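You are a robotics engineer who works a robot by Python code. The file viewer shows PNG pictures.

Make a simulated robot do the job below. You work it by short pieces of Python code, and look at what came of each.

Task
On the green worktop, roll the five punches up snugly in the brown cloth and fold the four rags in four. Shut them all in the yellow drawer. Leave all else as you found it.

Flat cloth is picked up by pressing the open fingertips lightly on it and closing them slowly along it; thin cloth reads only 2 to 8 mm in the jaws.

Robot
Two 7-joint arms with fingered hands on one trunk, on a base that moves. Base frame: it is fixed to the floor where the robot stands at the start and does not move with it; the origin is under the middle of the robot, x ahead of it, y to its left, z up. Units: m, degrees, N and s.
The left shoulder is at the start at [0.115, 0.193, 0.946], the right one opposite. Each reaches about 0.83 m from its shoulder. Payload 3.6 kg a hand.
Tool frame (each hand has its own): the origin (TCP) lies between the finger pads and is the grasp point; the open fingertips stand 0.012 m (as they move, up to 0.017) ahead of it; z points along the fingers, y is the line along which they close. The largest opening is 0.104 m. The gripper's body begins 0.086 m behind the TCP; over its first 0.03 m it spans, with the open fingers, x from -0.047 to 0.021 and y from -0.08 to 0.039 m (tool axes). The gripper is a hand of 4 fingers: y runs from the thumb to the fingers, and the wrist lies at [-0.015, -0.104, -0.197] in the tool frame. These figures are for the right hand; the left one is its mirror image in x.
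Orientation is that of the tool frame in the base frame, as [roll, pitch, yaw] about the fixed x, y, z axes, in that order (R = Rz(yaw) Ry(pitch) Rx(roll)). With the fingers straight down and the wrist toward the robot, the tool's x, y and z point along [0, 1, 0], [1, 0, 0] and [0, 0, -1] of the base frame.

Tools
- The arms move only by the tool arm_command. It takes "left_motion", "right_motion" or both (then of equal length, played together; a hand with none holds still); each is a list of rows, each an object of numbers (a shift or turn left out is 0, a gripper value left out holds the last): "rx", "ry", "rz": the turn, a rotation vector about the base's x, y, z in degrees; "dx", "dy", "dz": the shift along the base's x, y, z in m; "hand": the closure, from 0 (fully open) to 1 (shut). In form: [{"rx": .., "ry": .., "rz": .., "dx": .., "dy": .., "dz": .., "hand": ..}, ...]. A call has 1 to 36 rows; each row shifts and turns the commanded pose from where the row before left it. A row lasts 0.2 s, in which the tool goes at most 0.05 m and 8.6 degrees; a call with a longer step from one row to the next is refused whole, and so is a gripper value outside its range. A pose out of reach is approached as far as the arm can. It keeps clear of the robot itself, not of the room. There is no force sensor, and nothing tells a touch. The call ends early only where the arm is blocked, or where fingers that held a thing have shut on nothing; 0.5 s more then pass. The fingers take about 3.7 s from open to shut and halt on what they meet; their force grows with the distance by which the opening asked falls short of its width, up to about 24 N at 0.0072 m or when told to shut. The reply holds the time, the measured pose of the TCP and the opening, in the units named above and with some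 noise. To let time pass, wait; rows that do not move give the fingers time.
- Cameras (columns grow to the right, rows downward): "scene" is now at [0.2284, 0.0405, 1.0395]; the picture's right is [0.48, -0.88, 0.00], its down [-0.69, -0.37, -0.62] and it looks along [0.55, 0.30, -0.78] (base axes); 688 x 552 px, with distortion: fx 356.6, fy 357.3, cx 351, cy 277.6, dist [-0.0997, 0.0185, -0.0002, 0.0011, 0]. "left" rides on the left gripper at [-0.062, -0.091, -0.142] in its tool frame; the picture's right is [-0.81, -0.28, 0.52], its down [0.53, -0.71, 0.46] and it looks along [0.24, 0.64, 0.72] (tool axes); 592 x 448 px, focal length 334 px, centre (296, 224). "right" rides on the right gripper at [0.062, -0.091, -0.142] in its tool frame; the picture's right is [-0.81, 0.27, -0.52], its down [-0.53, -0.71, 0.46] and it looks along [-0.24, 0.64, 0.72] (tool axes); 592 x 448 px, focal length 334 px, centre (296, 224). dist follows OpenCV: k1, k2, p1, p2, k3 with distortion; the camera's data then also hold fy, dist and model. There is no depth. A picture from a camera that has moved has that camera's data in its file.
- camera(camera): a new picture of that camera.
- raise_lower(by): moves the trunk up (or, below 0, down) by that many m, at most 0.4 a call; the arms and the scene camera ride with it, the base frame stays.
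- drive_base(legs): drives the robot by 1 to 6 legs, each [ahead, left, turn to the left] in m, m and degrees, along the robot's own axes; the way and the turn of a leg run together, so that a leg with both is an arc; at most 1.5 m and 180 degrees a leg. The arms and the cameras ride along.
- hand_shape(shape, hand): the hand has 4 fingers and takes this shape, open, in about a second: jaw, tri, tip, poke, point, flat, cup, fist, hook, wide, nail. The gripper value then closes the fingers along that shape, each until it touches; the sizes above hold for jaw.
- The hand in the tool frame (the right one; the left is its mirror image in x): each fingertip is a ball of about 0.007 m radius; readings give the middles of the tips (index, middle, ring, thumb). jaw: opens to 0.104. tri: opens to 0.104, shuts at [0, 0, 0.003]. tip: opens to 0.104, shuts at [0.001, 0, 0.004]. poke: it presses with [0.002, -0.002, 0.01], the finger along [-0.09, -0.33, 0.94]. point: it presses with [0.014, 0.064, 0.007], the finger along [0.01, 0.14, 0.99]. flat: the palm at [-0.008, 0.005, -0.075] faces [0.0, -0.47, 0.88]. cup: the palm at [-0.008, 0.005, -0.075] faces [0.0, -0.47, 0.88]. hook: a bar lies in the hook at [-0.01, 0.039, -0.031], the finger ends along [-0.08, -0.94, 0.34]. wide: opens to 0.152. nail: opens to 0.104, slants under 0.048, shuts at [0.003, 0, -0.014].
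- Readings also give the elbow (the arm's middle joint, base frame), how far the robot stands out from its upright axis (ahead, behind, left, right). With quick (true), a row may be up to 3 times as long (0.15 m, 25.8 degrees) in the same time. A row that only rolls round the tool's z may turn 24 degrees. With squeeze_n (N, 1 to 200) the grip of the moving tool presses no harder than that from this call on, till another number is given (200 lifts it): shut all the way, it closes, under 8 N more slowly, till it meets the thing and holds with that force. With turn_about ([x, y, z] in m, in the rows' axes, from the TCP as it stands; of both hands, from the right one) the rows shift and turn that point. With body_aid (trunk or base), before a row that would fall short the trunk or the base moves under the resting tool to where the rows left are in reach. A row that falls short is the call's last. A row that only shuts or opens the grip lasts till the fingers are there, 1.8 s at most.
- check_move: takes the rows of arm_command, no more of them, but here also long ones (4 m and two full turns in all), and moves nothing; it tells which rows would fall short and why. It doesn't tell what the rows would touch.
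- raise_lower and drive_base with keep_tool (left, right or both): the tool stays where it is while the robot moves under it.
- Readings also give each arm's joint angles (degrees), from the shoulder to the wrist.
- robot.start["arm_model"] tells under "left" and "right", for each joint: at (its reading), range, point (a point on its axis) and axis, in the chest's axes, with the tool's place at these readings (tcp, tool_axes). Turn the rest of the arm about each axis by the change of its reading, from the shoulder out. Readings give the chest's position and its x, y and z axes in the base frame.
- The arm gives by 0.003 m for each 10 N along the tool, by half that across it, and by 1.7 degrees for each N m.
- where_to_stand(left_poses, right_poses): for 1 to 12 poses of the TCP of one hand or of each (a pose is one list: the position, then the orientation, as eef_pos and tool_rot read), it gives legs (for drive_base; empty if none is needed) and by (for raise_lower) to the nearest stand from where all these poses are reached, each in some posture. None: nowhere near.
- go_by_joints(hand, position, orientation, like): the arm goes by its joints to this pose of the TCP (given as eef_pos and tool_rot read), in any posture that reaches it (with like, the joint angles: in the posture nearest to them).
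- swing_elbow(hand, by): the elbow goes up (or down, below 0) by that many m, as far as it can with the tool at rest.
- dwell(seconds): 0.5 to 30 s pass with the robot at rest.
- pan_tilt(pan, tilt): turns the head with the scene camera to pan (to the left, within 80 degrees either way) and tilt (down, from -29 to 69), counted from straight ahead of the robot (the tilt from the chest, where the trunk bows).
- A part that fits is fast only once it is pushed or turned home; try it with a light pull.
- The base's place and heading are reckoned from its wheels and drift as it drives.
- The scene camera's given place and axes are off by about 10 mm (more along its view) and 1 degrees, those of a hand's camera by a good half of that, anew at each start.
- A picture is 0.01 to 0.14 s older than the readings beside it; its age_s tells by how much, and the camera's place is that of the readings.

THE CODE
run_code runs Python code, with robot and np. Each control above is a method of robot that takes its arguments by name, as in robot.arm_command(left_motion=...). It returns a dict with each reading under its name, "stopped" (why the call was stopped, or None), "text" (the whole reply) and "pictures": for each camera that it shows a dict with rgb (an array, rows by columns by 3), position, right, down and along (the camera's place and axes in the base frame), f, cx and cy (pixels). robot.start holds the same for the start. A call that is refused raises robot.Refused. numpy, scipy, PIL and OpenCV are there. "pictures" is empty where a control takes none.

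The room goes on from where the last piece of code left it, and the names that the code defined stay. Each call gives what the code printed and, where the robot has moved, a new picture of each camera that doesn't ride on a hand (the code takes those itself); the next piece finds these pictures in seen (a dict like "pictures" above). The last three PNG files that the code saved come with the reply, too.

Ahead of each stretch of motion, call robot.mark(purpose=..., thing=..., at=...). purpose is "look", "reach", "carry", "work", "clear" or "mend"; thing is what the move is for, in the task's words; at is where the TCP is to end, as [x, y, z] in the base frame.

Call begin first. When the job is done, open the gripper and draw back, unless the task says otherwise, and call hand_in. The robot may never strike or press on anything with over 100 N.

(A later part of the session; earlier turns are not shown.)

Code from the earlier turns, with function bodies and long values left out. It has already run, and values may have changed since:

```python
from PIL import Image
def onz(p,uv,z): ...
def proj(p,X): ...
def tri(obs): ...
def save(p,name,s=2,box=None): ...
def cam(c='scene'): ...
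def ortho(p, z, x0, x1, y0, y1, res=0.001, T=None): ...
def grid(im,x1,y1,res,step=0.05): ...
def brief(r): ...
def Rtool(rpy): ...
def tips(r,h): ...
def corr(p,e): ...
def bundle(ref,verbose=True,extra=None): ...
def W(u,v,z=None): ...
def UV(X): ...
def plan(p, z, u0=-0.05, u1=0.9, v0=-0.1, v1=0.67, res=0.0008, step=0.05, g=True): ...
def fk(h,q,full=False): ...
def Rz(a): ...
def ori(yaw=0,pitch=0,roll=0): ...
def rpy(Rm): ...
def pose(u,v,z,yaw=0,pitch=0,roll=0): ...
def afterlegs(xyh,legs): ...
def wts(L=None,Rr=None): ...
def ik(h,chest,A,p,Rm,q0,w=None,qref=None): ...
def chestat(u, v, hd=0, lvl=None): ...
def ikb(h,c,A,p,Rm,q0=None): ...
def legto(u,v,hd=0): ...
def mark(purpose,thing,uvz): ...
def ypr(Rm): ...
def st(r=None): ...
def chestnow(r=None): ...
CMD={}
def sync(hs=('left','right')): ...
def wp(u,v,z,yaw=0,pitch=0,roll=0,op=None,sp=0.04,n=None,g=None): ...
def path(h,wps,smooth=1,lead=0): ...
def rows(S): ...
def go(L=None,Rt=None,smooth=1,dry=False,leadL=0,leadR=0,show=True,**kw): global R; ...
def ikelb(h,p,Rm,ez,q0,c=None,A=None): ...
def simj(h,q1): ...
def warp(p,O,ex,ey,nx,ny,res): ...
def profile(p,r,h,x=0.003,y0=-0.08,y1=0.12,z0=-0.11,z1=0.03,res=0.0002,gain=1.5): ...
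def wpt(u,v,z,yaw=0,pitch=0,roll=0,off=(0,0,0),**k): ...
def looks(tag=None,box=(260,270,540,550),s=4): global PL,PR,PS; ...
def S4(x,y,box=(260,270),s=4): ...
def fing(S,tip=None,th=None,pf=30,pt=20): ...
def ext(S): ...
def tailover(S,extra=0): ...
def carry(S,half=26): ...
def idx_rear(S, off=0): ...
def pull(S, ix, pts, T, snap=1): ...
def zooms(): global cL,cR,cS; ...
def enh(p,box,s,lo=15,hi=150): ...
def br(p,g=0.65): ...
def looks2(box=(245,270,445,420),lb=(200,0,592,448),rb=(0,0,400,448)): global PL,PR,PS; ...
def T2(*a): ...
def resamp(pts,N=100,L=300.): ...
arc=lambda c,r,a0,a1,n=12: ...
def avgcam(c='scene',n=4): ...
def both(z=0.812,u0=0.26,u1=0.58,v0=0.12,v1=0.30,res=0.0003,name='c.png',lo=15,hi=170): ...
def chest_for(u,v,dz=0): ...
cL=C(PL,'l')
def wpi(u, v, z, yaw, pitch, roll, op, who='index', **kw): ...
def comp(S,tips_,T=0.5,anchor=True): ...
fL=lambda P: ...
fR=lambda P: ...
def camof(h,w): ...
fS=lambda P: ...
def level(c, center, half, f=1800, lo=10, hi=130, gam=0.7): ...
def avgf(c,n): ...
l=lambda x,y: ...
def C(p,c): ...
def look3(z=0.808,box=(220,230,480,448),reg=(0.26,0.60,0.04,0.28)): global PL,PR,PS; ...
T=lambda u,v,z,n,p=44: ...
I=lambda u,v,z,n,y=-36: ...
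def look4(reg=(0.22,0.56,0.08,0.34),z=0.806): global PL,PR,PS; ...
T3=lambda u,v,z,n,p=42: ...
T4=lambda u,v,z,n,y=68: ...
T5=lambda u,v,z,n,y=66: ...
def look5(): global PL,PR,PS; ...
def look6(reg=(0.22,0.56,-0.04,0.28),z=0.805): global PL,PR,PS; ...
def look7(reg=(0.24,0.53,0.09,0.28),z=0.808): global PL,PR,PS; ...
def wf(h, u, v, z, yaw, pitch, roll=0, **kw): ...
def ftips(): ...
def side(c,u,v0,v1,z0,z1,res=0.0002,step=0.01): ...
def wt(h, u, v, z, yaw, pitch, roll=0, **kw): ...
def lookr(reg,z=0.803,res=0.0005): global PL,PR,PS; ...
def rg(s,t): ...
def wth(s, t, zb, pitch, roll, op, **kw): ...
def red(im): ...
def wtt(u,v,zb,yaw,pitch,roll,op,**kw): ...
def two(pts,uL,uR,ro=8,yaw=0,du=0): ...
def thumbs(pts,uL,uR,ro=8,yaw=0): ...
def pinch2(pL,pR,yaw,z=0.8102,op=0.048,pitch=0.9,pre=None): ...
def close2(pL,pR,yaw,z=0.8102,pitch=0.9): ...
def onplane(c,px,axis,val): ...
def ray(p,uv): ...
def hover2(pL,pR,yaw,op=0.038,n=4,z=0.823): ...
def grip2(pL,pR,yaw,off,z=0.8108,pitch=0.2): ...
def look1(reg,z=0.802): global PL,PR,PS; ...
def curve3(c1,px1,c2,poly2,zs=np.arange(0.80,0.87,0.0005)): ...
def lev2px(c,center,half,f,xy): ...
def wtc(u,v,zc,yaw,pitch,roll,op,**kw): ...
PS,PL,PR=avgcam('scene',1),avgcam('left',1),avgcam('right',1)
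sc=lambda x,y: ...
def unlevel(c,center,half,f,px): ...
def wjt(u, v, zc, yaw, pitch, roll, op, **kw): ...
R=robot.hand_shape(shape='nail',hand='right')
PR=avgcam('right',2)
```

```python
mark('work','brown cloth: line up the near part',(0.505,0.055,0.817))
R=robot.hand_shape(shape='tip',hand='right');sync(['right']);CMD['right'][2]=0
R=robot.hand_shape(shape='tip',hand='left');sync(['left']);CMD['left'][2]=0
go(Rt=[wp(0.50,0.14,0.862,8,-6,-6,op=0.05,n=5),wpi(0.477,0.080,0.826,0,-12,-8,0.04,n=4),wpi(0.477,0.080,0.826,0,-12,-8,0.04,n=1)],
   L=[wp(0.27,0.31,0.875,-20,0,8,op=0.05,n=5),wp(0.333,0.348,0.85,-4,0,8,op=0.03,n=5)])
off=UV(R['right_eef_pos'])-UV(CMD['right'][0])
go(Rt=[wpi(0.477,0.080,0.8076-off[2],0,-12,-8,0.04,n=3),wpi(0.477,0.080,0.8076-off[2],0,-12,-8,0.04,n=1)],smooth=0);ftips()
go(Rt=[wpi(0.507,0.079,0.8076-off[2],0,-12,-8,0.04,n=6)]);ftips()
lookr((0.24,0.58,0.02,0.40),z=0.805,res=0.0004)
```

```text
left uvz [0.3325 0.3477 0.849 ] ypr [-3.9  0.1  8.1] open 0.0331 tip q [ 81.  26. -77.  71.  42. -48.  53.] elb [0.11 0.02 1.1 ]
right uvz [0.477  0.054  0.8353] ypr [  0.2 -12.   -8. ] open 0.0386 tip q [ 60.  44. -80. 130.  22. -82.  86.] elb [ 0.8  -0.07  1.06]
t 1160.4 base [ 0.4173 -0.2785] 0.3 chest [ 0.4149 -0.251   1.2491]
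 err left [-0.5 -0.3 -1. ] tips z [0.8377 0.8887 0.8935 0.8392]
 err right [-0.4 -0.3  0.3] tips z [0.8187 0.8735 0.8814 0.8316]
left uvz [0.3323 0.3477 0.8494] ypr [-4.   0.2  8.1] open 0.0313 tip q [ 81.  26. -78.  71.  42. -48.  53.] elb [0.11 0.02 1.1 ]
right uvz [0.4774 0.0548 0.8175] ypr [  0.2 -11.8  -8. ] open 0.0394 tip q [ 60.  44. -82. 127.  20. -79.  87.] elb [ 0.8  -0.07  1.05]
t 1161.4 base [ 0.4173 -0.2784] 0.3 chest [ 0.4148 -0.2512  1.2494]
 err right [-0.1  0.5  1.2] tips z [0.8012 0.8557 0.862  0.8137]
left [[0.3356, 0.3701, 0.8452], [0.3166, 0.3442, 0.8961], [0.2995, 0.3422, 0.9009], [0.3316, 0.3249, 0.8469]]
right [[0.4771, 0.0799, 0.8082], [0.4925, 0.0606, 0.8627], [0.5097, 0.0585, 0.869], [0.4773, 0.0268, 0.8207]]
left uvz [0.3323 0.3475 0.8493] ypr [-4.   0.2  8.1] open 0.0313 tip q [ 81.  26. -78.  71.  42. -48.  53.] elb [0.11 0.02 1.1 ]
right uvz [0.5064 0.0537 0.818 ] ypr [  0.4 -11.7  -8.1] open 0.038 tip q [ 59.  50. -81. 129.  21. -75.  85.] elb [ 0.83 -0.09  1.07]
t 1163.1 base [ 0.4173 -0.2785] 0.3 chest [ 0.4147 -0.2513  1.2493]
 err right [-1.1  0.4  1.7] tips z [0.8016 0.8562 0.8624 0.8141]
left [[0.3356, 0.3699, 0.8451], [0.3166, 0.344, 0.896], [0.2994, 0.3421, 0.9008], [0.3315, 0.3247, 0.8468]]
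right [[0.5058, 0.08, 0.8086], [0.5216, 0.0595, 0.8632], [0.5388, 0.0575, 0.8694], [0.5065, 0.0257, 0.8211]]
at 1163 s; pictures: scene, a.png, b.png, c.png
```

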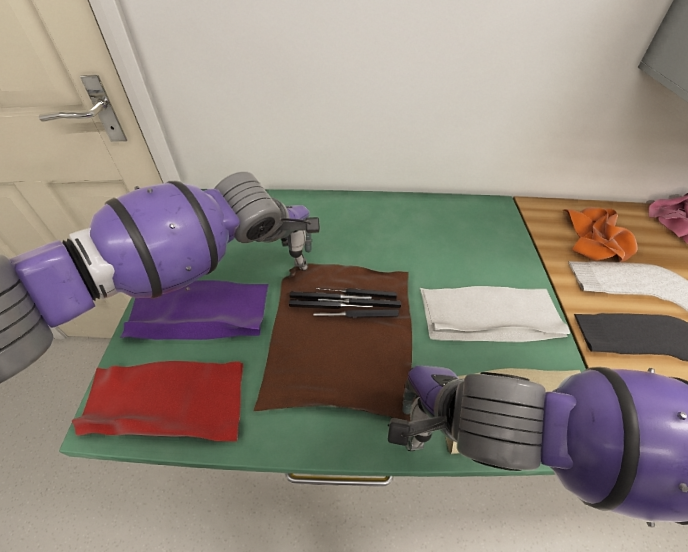

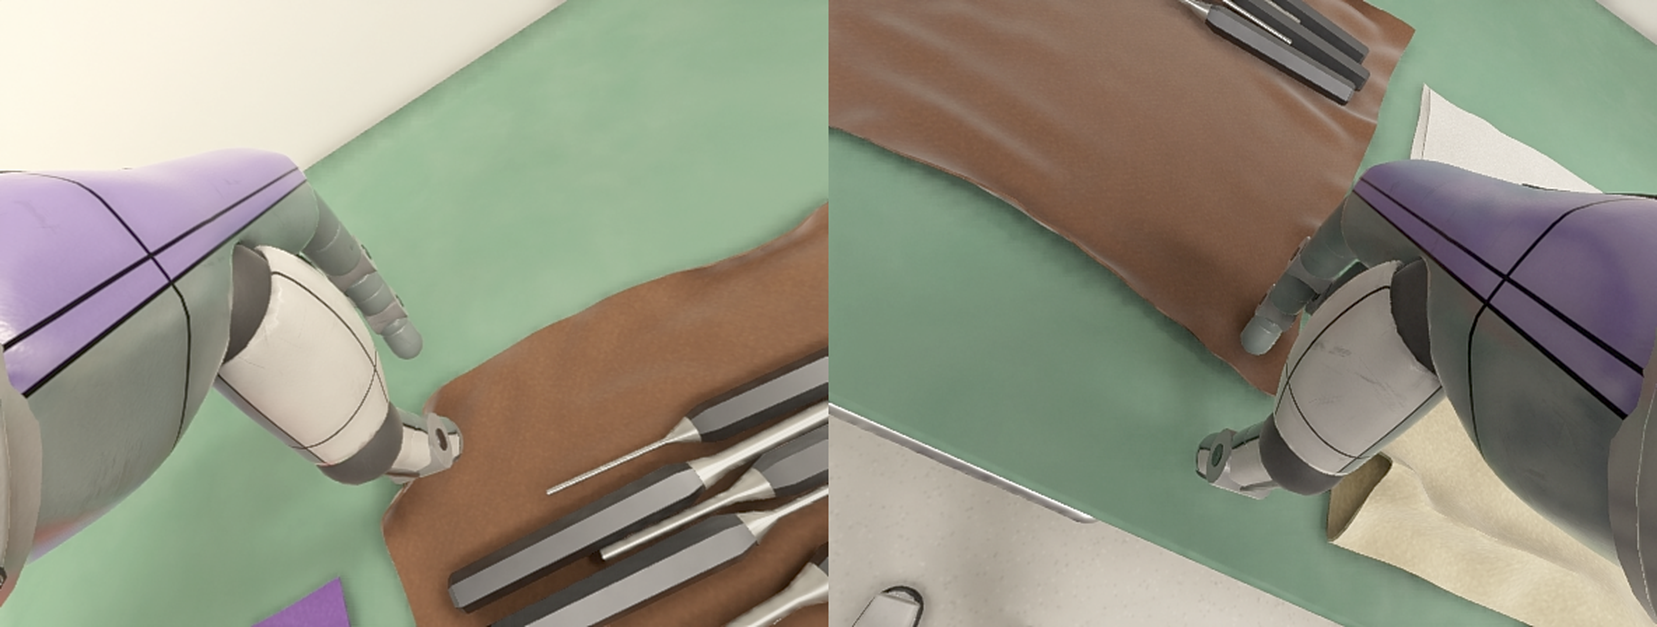

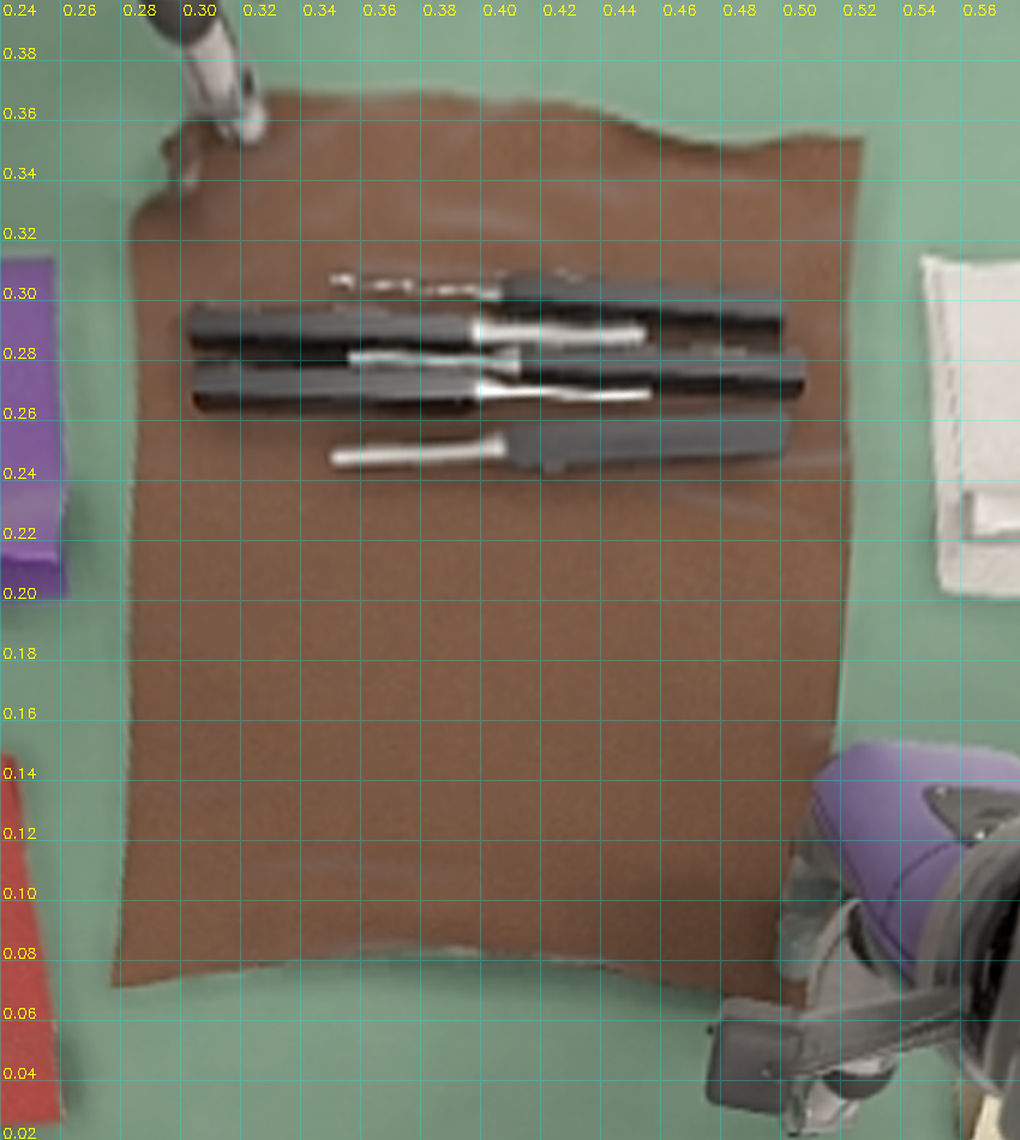

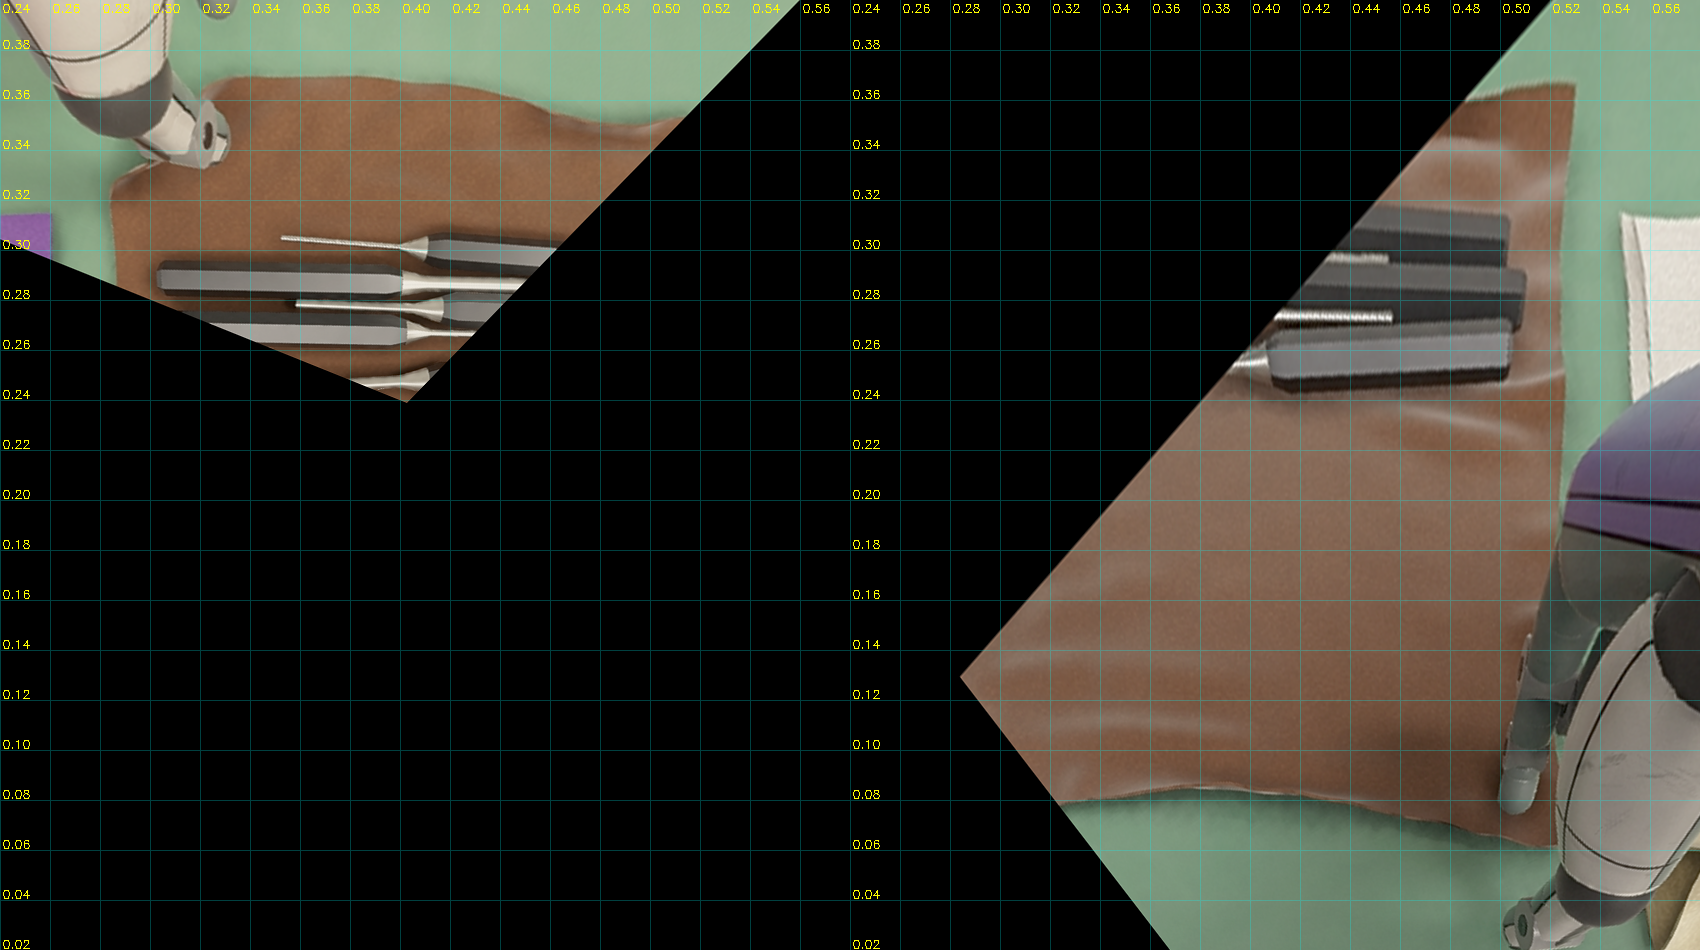

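```python
mark('reach','far hem of the brown cloth',(0.48,0.345,0.811))
go(Rt=[wpi(0.507,0.082,0.835,0,-10,-8,0.04,n=2),wp(0.495,0.22,0.865,0,-3,-8,op=0.03,n=5),wp(0.482,0.347,0.85,0,0,-8,op=0.026,n=5),wp(0.482,0.347,0.832,0,0,-8,n=2),wp(0.482,0.347,0.832,0,0,-8,n=1)],
   L=[wp(0.333,0.348,0.85,-4,0,8,n=10),wp(0.338,0.3455,0.828,0,0,8,op=0.028,n=4),wp(0.338,0.3455,0.828,0,0,8,n=1)],squeeze_n=7)
ftips()
offs=[UV(R[h+'_eef_pos'])-UV(CMD[h][0]) for h in ('left','right')]
lookr((0.26,0.56,0.22,0.40),z=0.805,res=0.0004)
Image.fromarray(level(cL,W(0.48,0.34,0.81),(500,300),f=2600,lo=20,hi=190)).save('b.png')
```

```text
left uvz [0.337  0.3454 0.8269] ypr [0.  0.1 8. ] open 0.0284 tip q [ 79.  24. -79.  68.  37. -48.  60.] elb [0.12 0.02 1.09]
right uvz [0.4823 0.3478 0.8322] ypr [ 0.1 -0.2 -8.1] open 0.0264 tip q [ 78.  23. -74.  69.  36. -51.  58.] elb [0.7  0.02 1.09]
t 1166.4 base [ 0.4173 -0.2785] 0.3 chest [ 0.4149 -0.251   1.2492]
 err left [-1.  -0.1 -1.1] tips z [0.816  0.8666 0.8718 0.8173]
 err right [0.3 0.8 0.2] tips z [0.8213 0.8701 0.8763 0.8231]
left [[0.3376, 0.3669, 0.823], [0.3216, 0.3409, 0.8736], [0.3045, 0.3381, 0.8788], [0.3367, 0.3231, 0.8243]]
right [[0.4816, 0.3693, 0.8283], [0.4972, 0.3444, 0.8771], [0.5147, 0.341, 0.8833], [0.4822, 0.3273, 0.8301]]
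at 1166 s; pictures: scene, a.png, c.png, b.png
```

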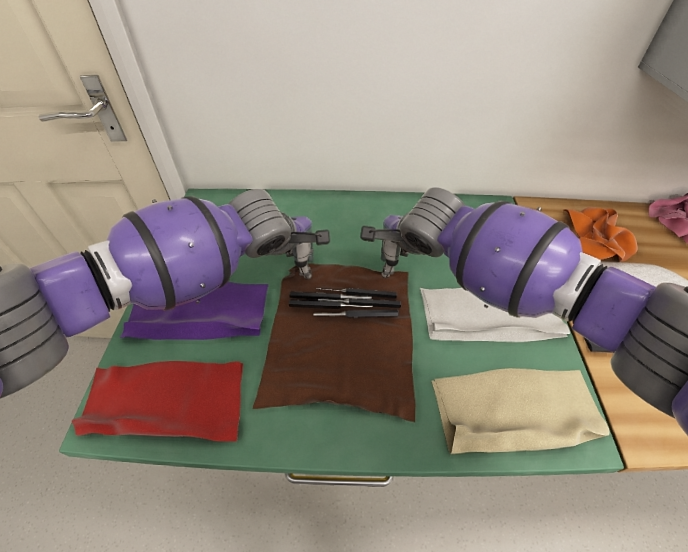

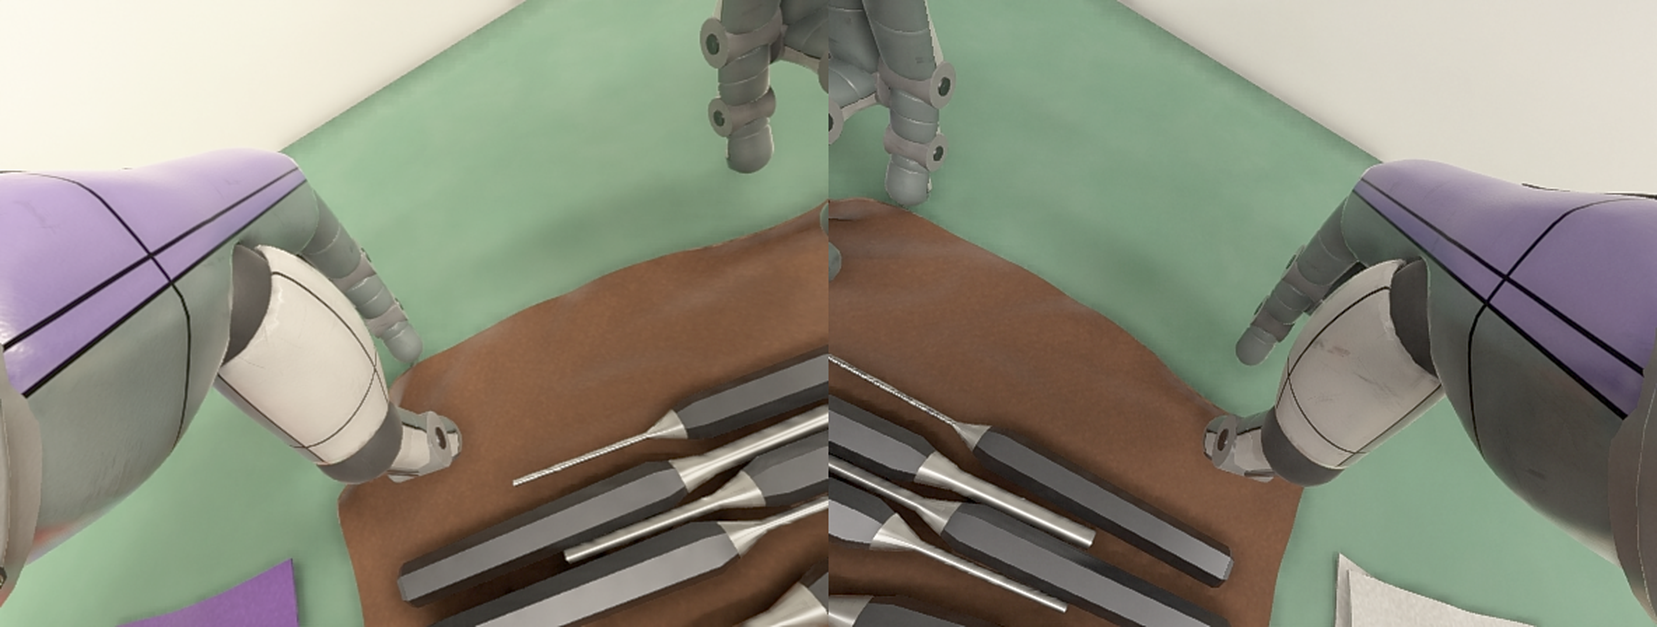

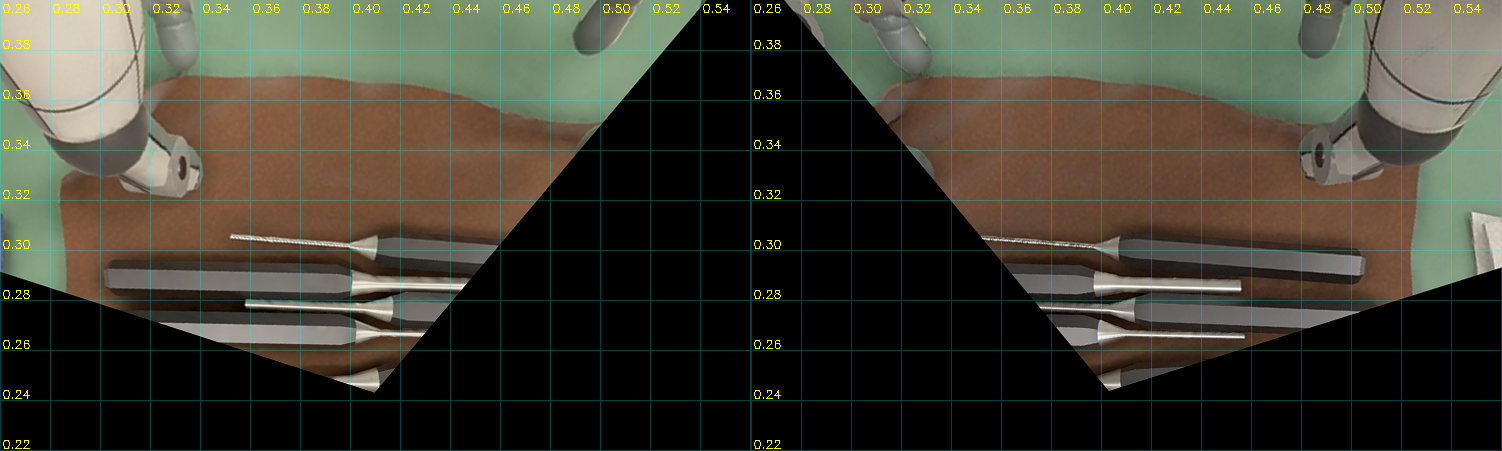

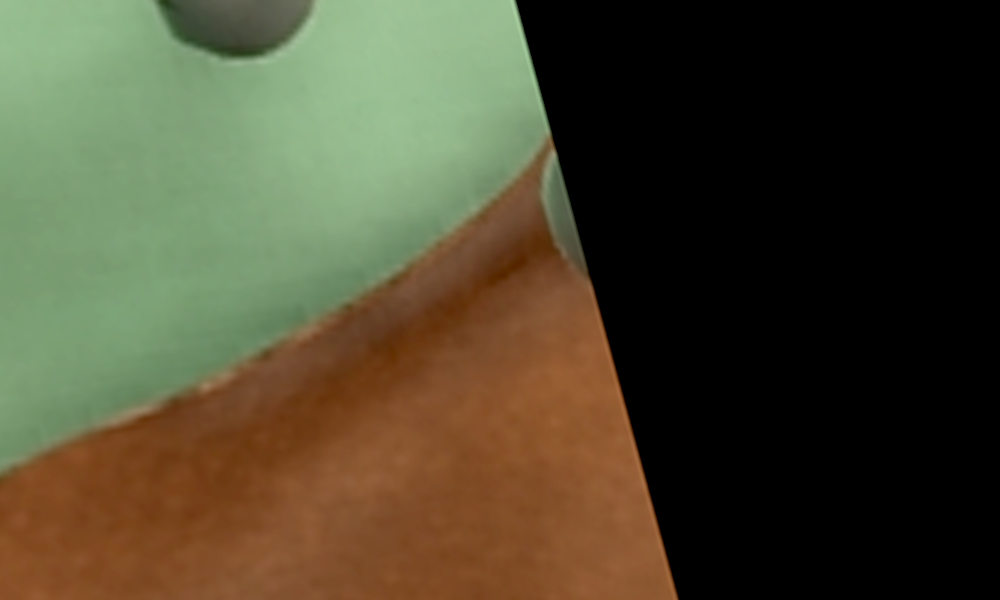

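```python
oL,oR=offs
def wo(o,u,v,z,*a,**k): return wp(u-o[0],v-o[1],z-o[2],*a,**k)
go(L=[wo(oL,0.338,0.3435,0.8106,0,-0.15,8,n=3),wo(oL,0.338,0.3435,0.8106,0,-0.15,8,n=1)],Rt=[wo(oR,0.482,0.3465,0.8128,0,1.5,-8,n=3),wo(oR,0.482,0.3465,0.8128,0,1.5,-8,n=1)],smooth=0,squeeze_n=7);ftips()
try: go(L=[wo(oL,0.338,0.3315,0.8096,0,-0.15,8,g=1,n=7),wo(oL,0.338,0.3315,0.8111,0,-0.15,8,g=1,n=2)],Rt=[wo(oR,0.482,0.3345,0.8126,0,1.5,-8,g=1,n=7),wo(oR,0.482,0.3345,0.8128,0,1.5,-8,g=1,n=2)],smooth=0,squeeze_n=7)
except RuntimeError as e: print(e)
ftips()
lookr((0.26,0.56,0.22,0.40),z=0.805,res=0.0004)
```

```text
left uvz [0.3389 0.3434 0.8125] ypr [-0.1  0.1  8. ] open 0.0287 tip q [ 78.  23. -79.  66.  36. -47.  60.] elb [0.12 0.02 1.09]
right uvz [0.4812 0.3457 0.813 ] ypr [ 0.2  1.4 -8.1] open 0.0264 tip q [ 75.  23. -74.  68.  32. -48.  60.] elb [0.7  0.02 1.08]
t 1167.5 base [ 0.4173 -0.2785] 0.3 chest [ 0.4148 -0.2513  1.2493]
 err left [-0.1 -0.2  0.8] tips z [0.8016 0.8522 0.8574 0.8029]
 err right [-0.5 -0.   0.4] tips z [0.8027 0.8508 0.8569 0.8033]
left [[0.3396, 0.3649, 0.8086], [0.3235, 0.3389, 0.8592], [0.3064, 0.3362, 0.8644], [0.3386, 0.3211, 0.8099]]
right [[0.4805, 0.3673, 0.8097], [0.4961, 0.3411, 0.8578], [0.5137, 0.3376, 0.8639], [0.4812, 0.3252, 0.8103]]
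left uvz [0.3382 0.3316 0.812 ] ypr [ 0.  -0.4  8. ] open 0.013 tip q [ 77.  24. -79.  70.  35. -48.  61.] elb [0.12 0.02 1.08]
right uvz [0.4817 0.3345 0.8138] ypr [ 0.2  1.4 -8.1] open 0.0 tip q [ 75.  25. -76.  71.  31. -49.  62.] elb [0.71 0.01 1.08]
t 1170.0 base [ 0.4173 -0.2785] 0.3 chest [ 0.4149 -0.2513  1.2496]
 err left [-0.9  0.  -0.2] tips z [0.803  0.8625 0.8673 0.8036]
 err right [0.  0.7 1.2] tips z [0.8035 0.8516 0.8577 0.8017]
left [[0.3395, 0.3401, 0.81], [0.3215, 0.3289, 0.8695], [0.3039, 0.3285, 0.8743], [0.3398, 0.3245, 0.8106]]
right [[0.4794, 0.3387, 0.8105], [0.4966, 0.3298, 0.8586], [0.5142, 0.3263, 0.8647], [0.4816, 0.326, 0.8087]]
at 1171 s; pictures: scene, a.png, b.png, c.png
```

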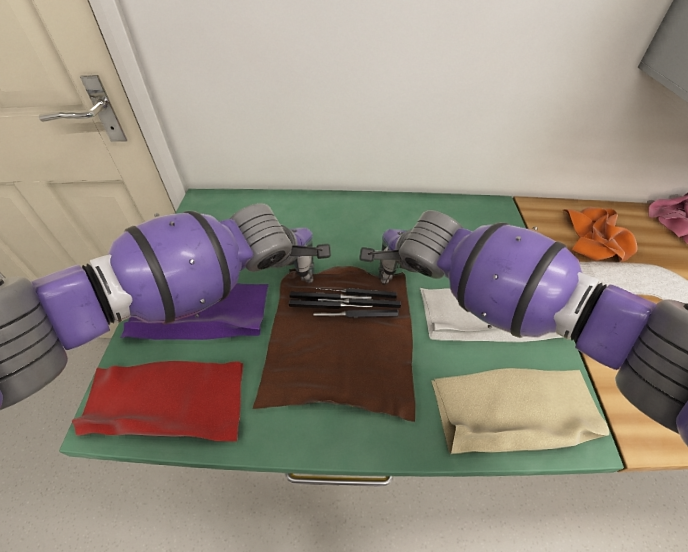

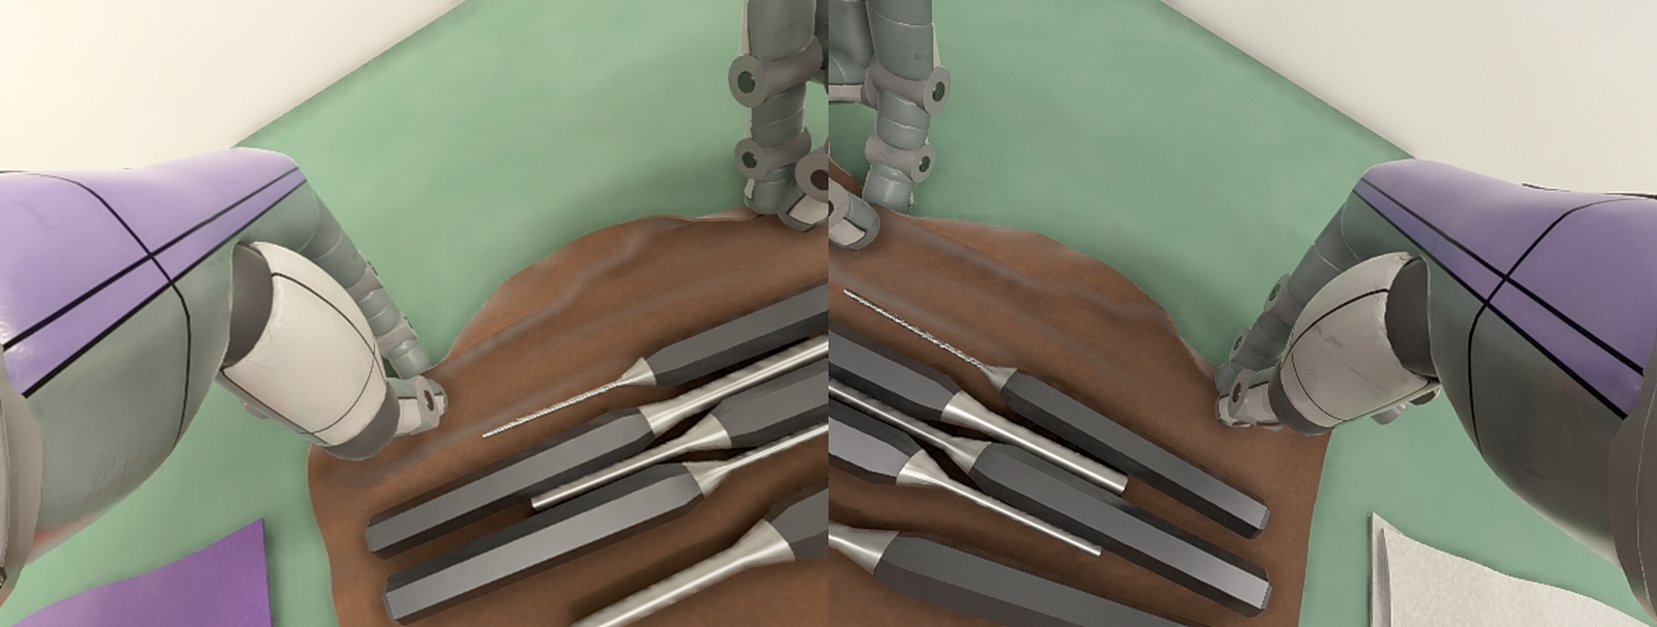

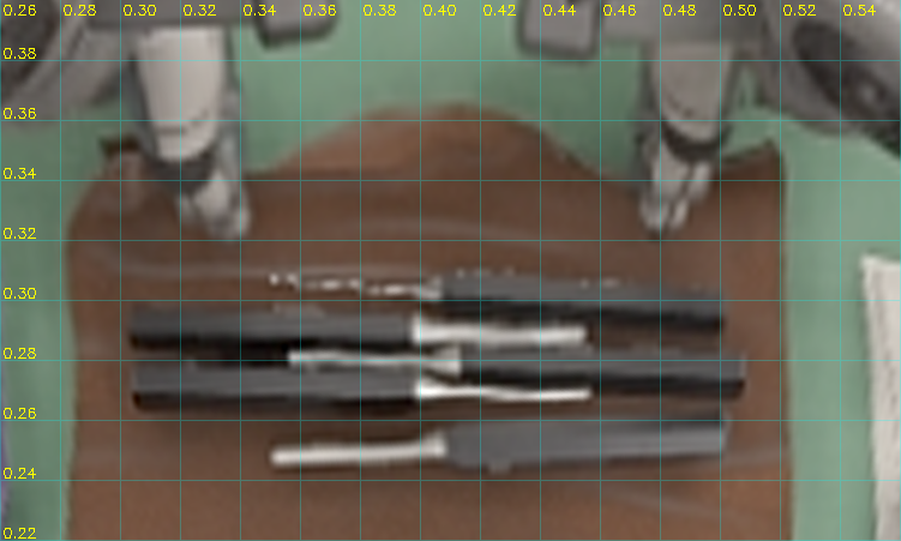

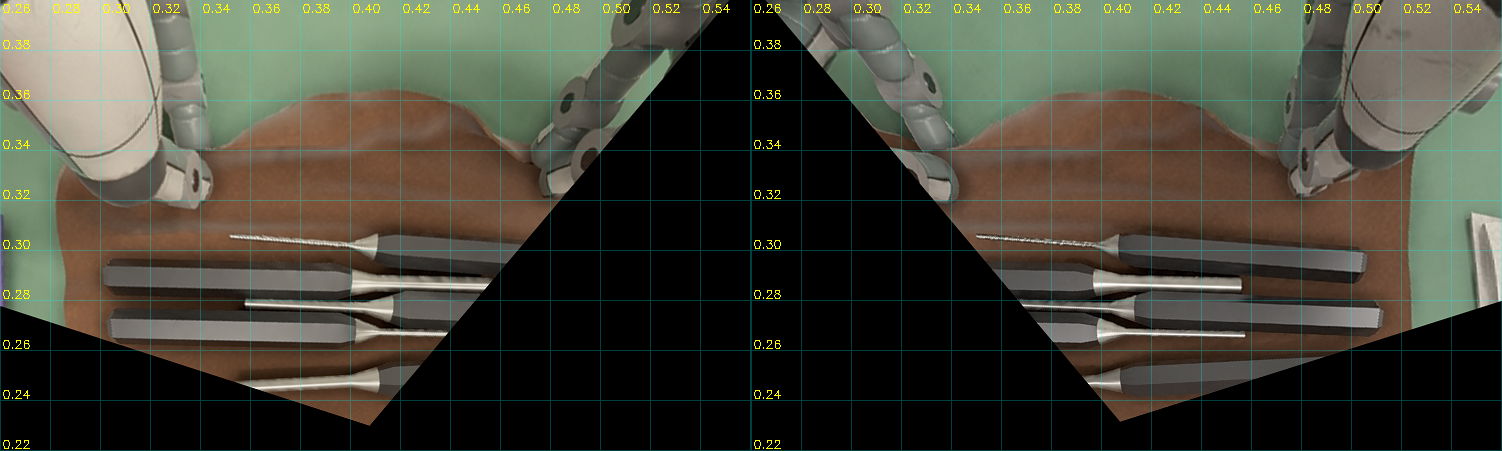

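```python
save(br(PL),'a.png',8,(470,90,592,200))
save(br(PR),'b.png',8,(230,220,370,330))
save(br(avgcam('scene',6)),'c.png',14,(360,245,420,300))
```

```text
at 1171 s; pictures: a.png, b.png, c.png
```

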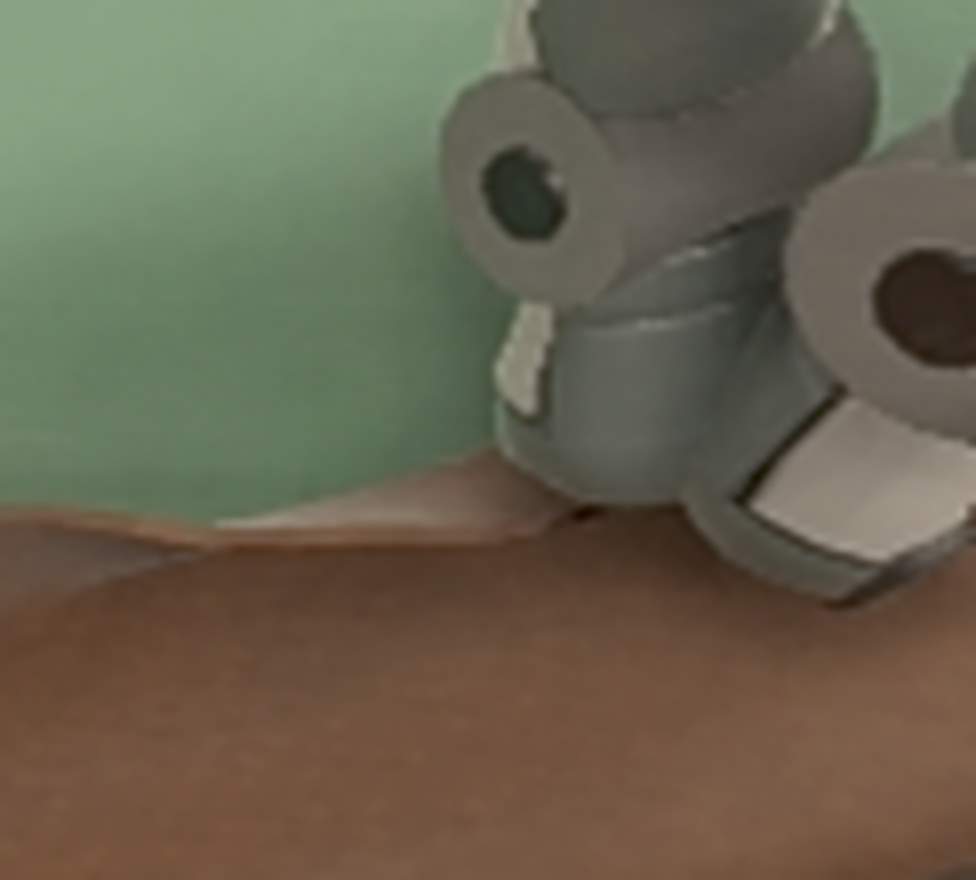

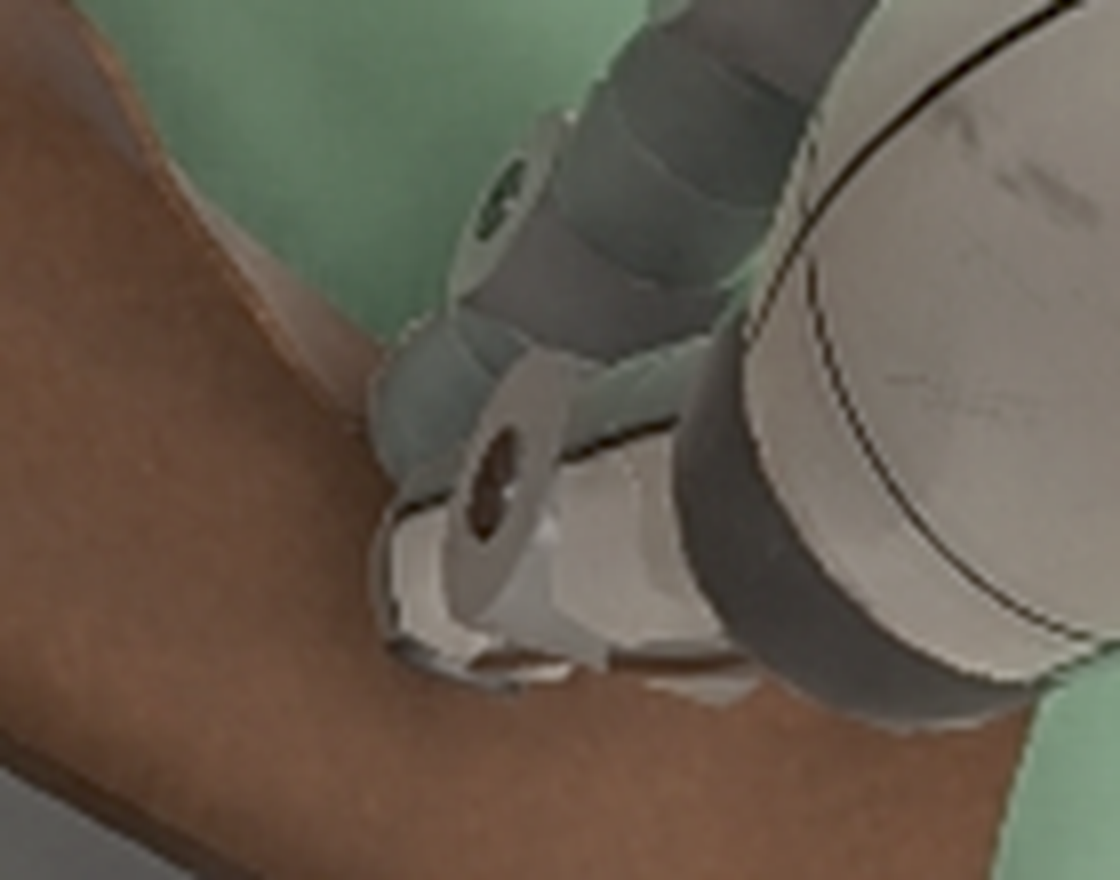

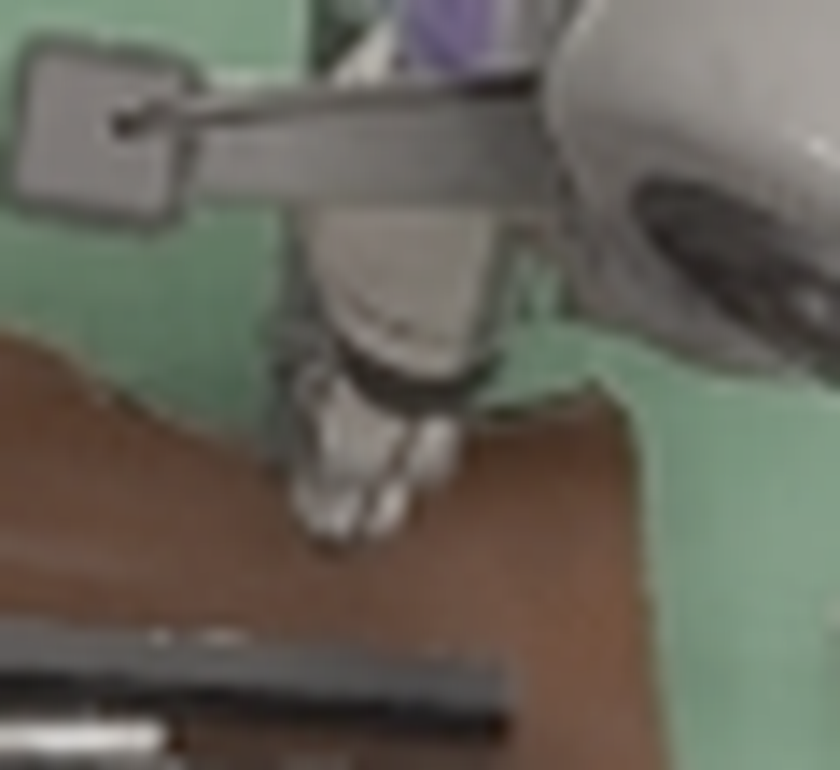

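```python
mark('mend','far hem: deeper right pinch',(0.482,0.322,0.811))
go(Rt=[wo(oR,0.482,0.3345,0.8165,0,0,-8,op=0.006,n=2),wo(oR,0.482,0.3325,0.8165,0,-0.15,-8,op=0.021,n=4),wo(oR,0.482,0.3325,0.8165,0,-0.15,-8,n=2)],smooth=0,squeeze_n=7);ftips()
lookr((0.26,0.56,0.22,0.40),z=0.805,res=0.0004)
save(br(PL),'b.png',6,(440,70,592,230))
```

```text
left uvz [0.3382 0.3318 0.8121] ypr [ 0.  -0.4  8. ] open 0.013 tip q [ 77.  24. -79.  70.  35. -48.  61.] elb [0.12 0.02 1.08]
right uvz [0.4822 0.3324 0.8168] ypr [ 0.2  0.  -8.1] open 0.0197 tip q [ 76.  25. -76.  72.  33. -50.  61.] elb [0.71 0.02 1.08]
t 1173.3 base [ 0.4173 -0.2785] 0.3 chest [ 0.4148 -0.2512  1.2495]
 err right [0.4 0.6 0.5] tips z [0.8061 0.8557 0.8608 0.807 ]
left [[0.3396, 0.3403, 0.8101], [0.3216, 0.3291, 0.8696], [0.3039, 0.3287, 0.8744], [0.3398, 0.3247, 0.8107]]
right [[0.4819, 0.3488, 0.8131], [0.4973, 0.3298, 0.8627], [0.5146, 0.3255, 0.8678], [0.4817, 0.3129, 0.814]]
at 1173 s; pictures: scene, a.png, c.png, b.png
```

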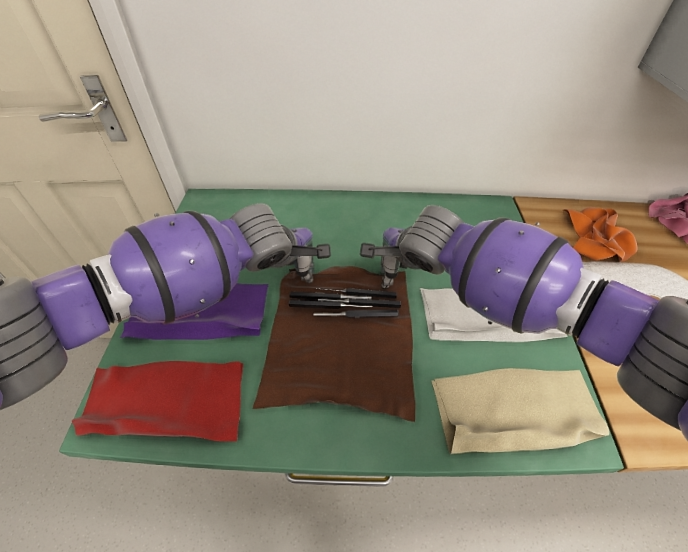

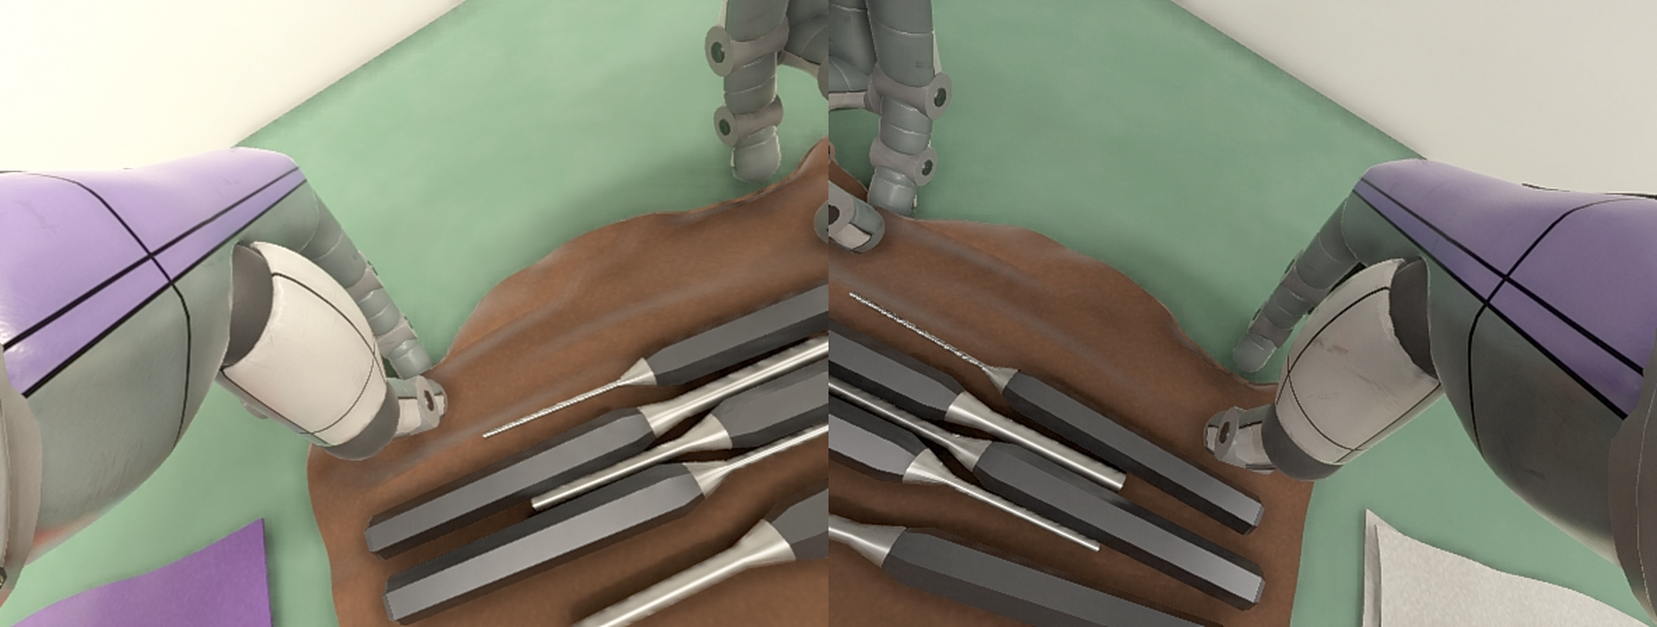

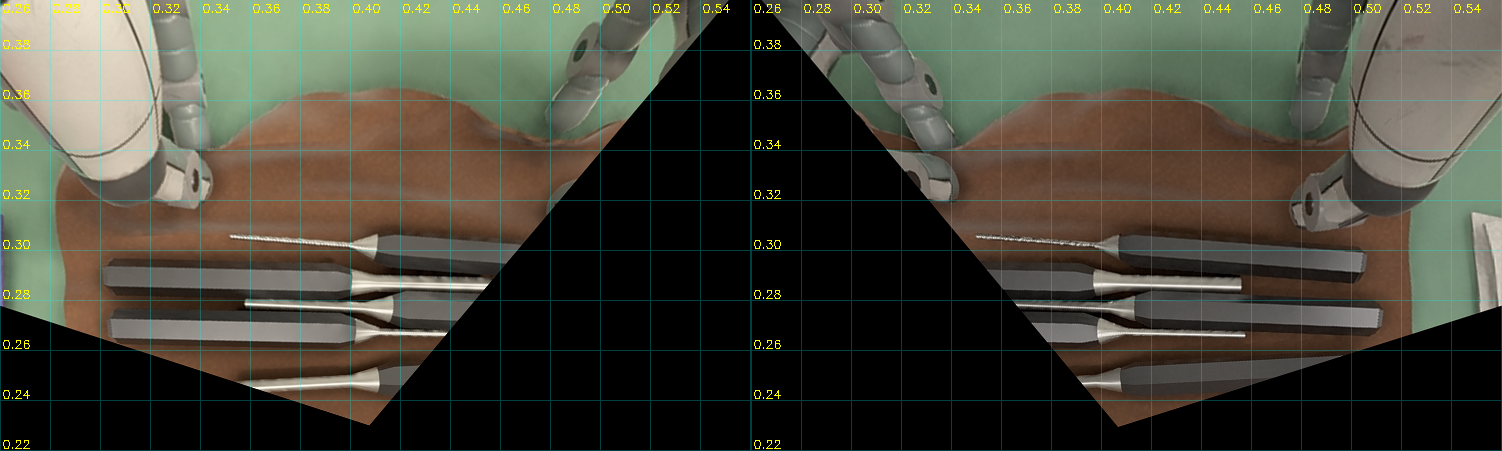

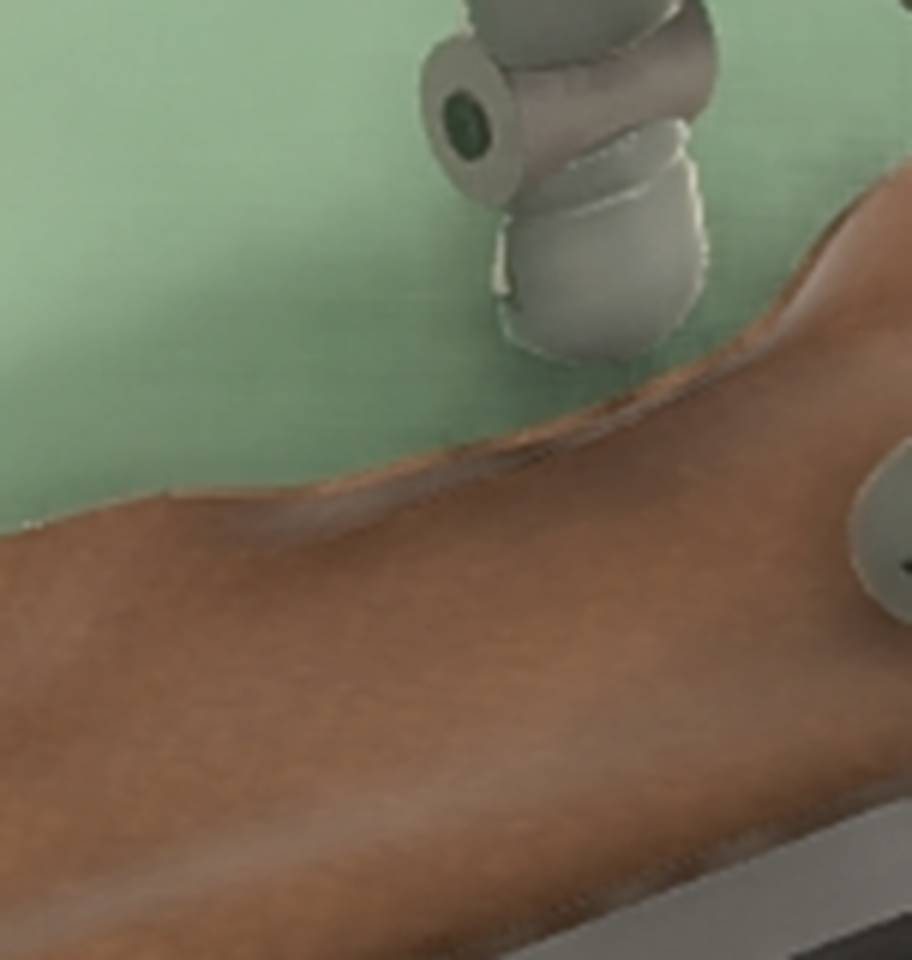

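```python
go(Rt=[wo(oR,0.482,0.3335,0.8104,0,-0.6,-8,n=3)],smooth=0,squeeze_n=7);ftips()
try: go(Rt=[wo(oR,0.482,0.3240,0.8094,0,-0.6,-8,g=1,n=6),wo(oR,0.482,0.3240,0.811,0,-0.6,-8,g=1,n=2)],smooth=0,squeeze_n=7)
except RuntimeError as e: print(e)
ftips()
lookr((0.26,0.56,0.22,0.40),z=0.805,res=0.0004)
save(br(PL),'b.png',6,(440,70,592,230))
```

```text
left uvz [0.3382 0.3316 0.8124] ypr [ 0.  -0.4  8. ] open 0.013 tip q [ 77.  24. -79.  70.  35. -48.  61.] elb [0.12 0.02 1.08]
right uvz [0.4814 0.3332 0.8122] ypr [ 0.2 -0.4 -8.1] open 0.0197 tip q [ 75.  24. -76.  70.  33. -50.  60.] elb [0.71 0.02 1.08]
t 1174.2 base [ 0.4173 -0.2785] 0.3 chest [ 0.4148 -0.2515  1.2496]
 err right [-0.3  0.5  2. ] tips z [0.8014 0.8511 0.8563 0.8026]
left [[0.3395, 0.3401, 0.8104], [0.3215, 0.3289, 0.8699], [0.3039, 0.3285, 0.8747], [0.3398, 0.3245, 0.811]]
right [[0.4811, 0.3496, 0.8084], [0.4965, 0.331, 0.8581], [0.5138, 0.3267, 0.8633], [0.4809, 0.3137, 0.8096]]
left uvz [0.3383 0.3314 0.8121] ypr [ 0.  -0.4  8. ] open 0.013 tip q [ 77.  24. -79.  70.  35. -48.  61.] elb [0.12 0.02 1.08]
right uvz [0.4814 0.3237 0.8111] ypr [ 0.2 -0.5 -8.1] open 0.0075 tip q [ 74.  25. -75.  73.  32. -51.  62.] elb [0.71 0.01 1.08]
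t 1176.7 base [ 0.4173 -0.2785] 0.3 chest [ 0.4148 -0.2513  1.2495]
 err right [-0.3  0.5  0.3] tips z [0.8016 0.8612 0.8655 0.8021]
left [[0.3397, 0.3398, 0.8101], [0.3216, 0.3286, 0.8696], [0.304, 0.3283, 0.8744], [0.3399, 0.3242, 0.8107]]
right [[0.4801, 0.3302, 0.8086], [0.4978, 0.322, 0.8682], [0.5151, 0.3203, 0.8725], [0.4801, 0.3158, 0.8091]]
at 1177 s; pictures: scene, a.png, c.png, b.png
```

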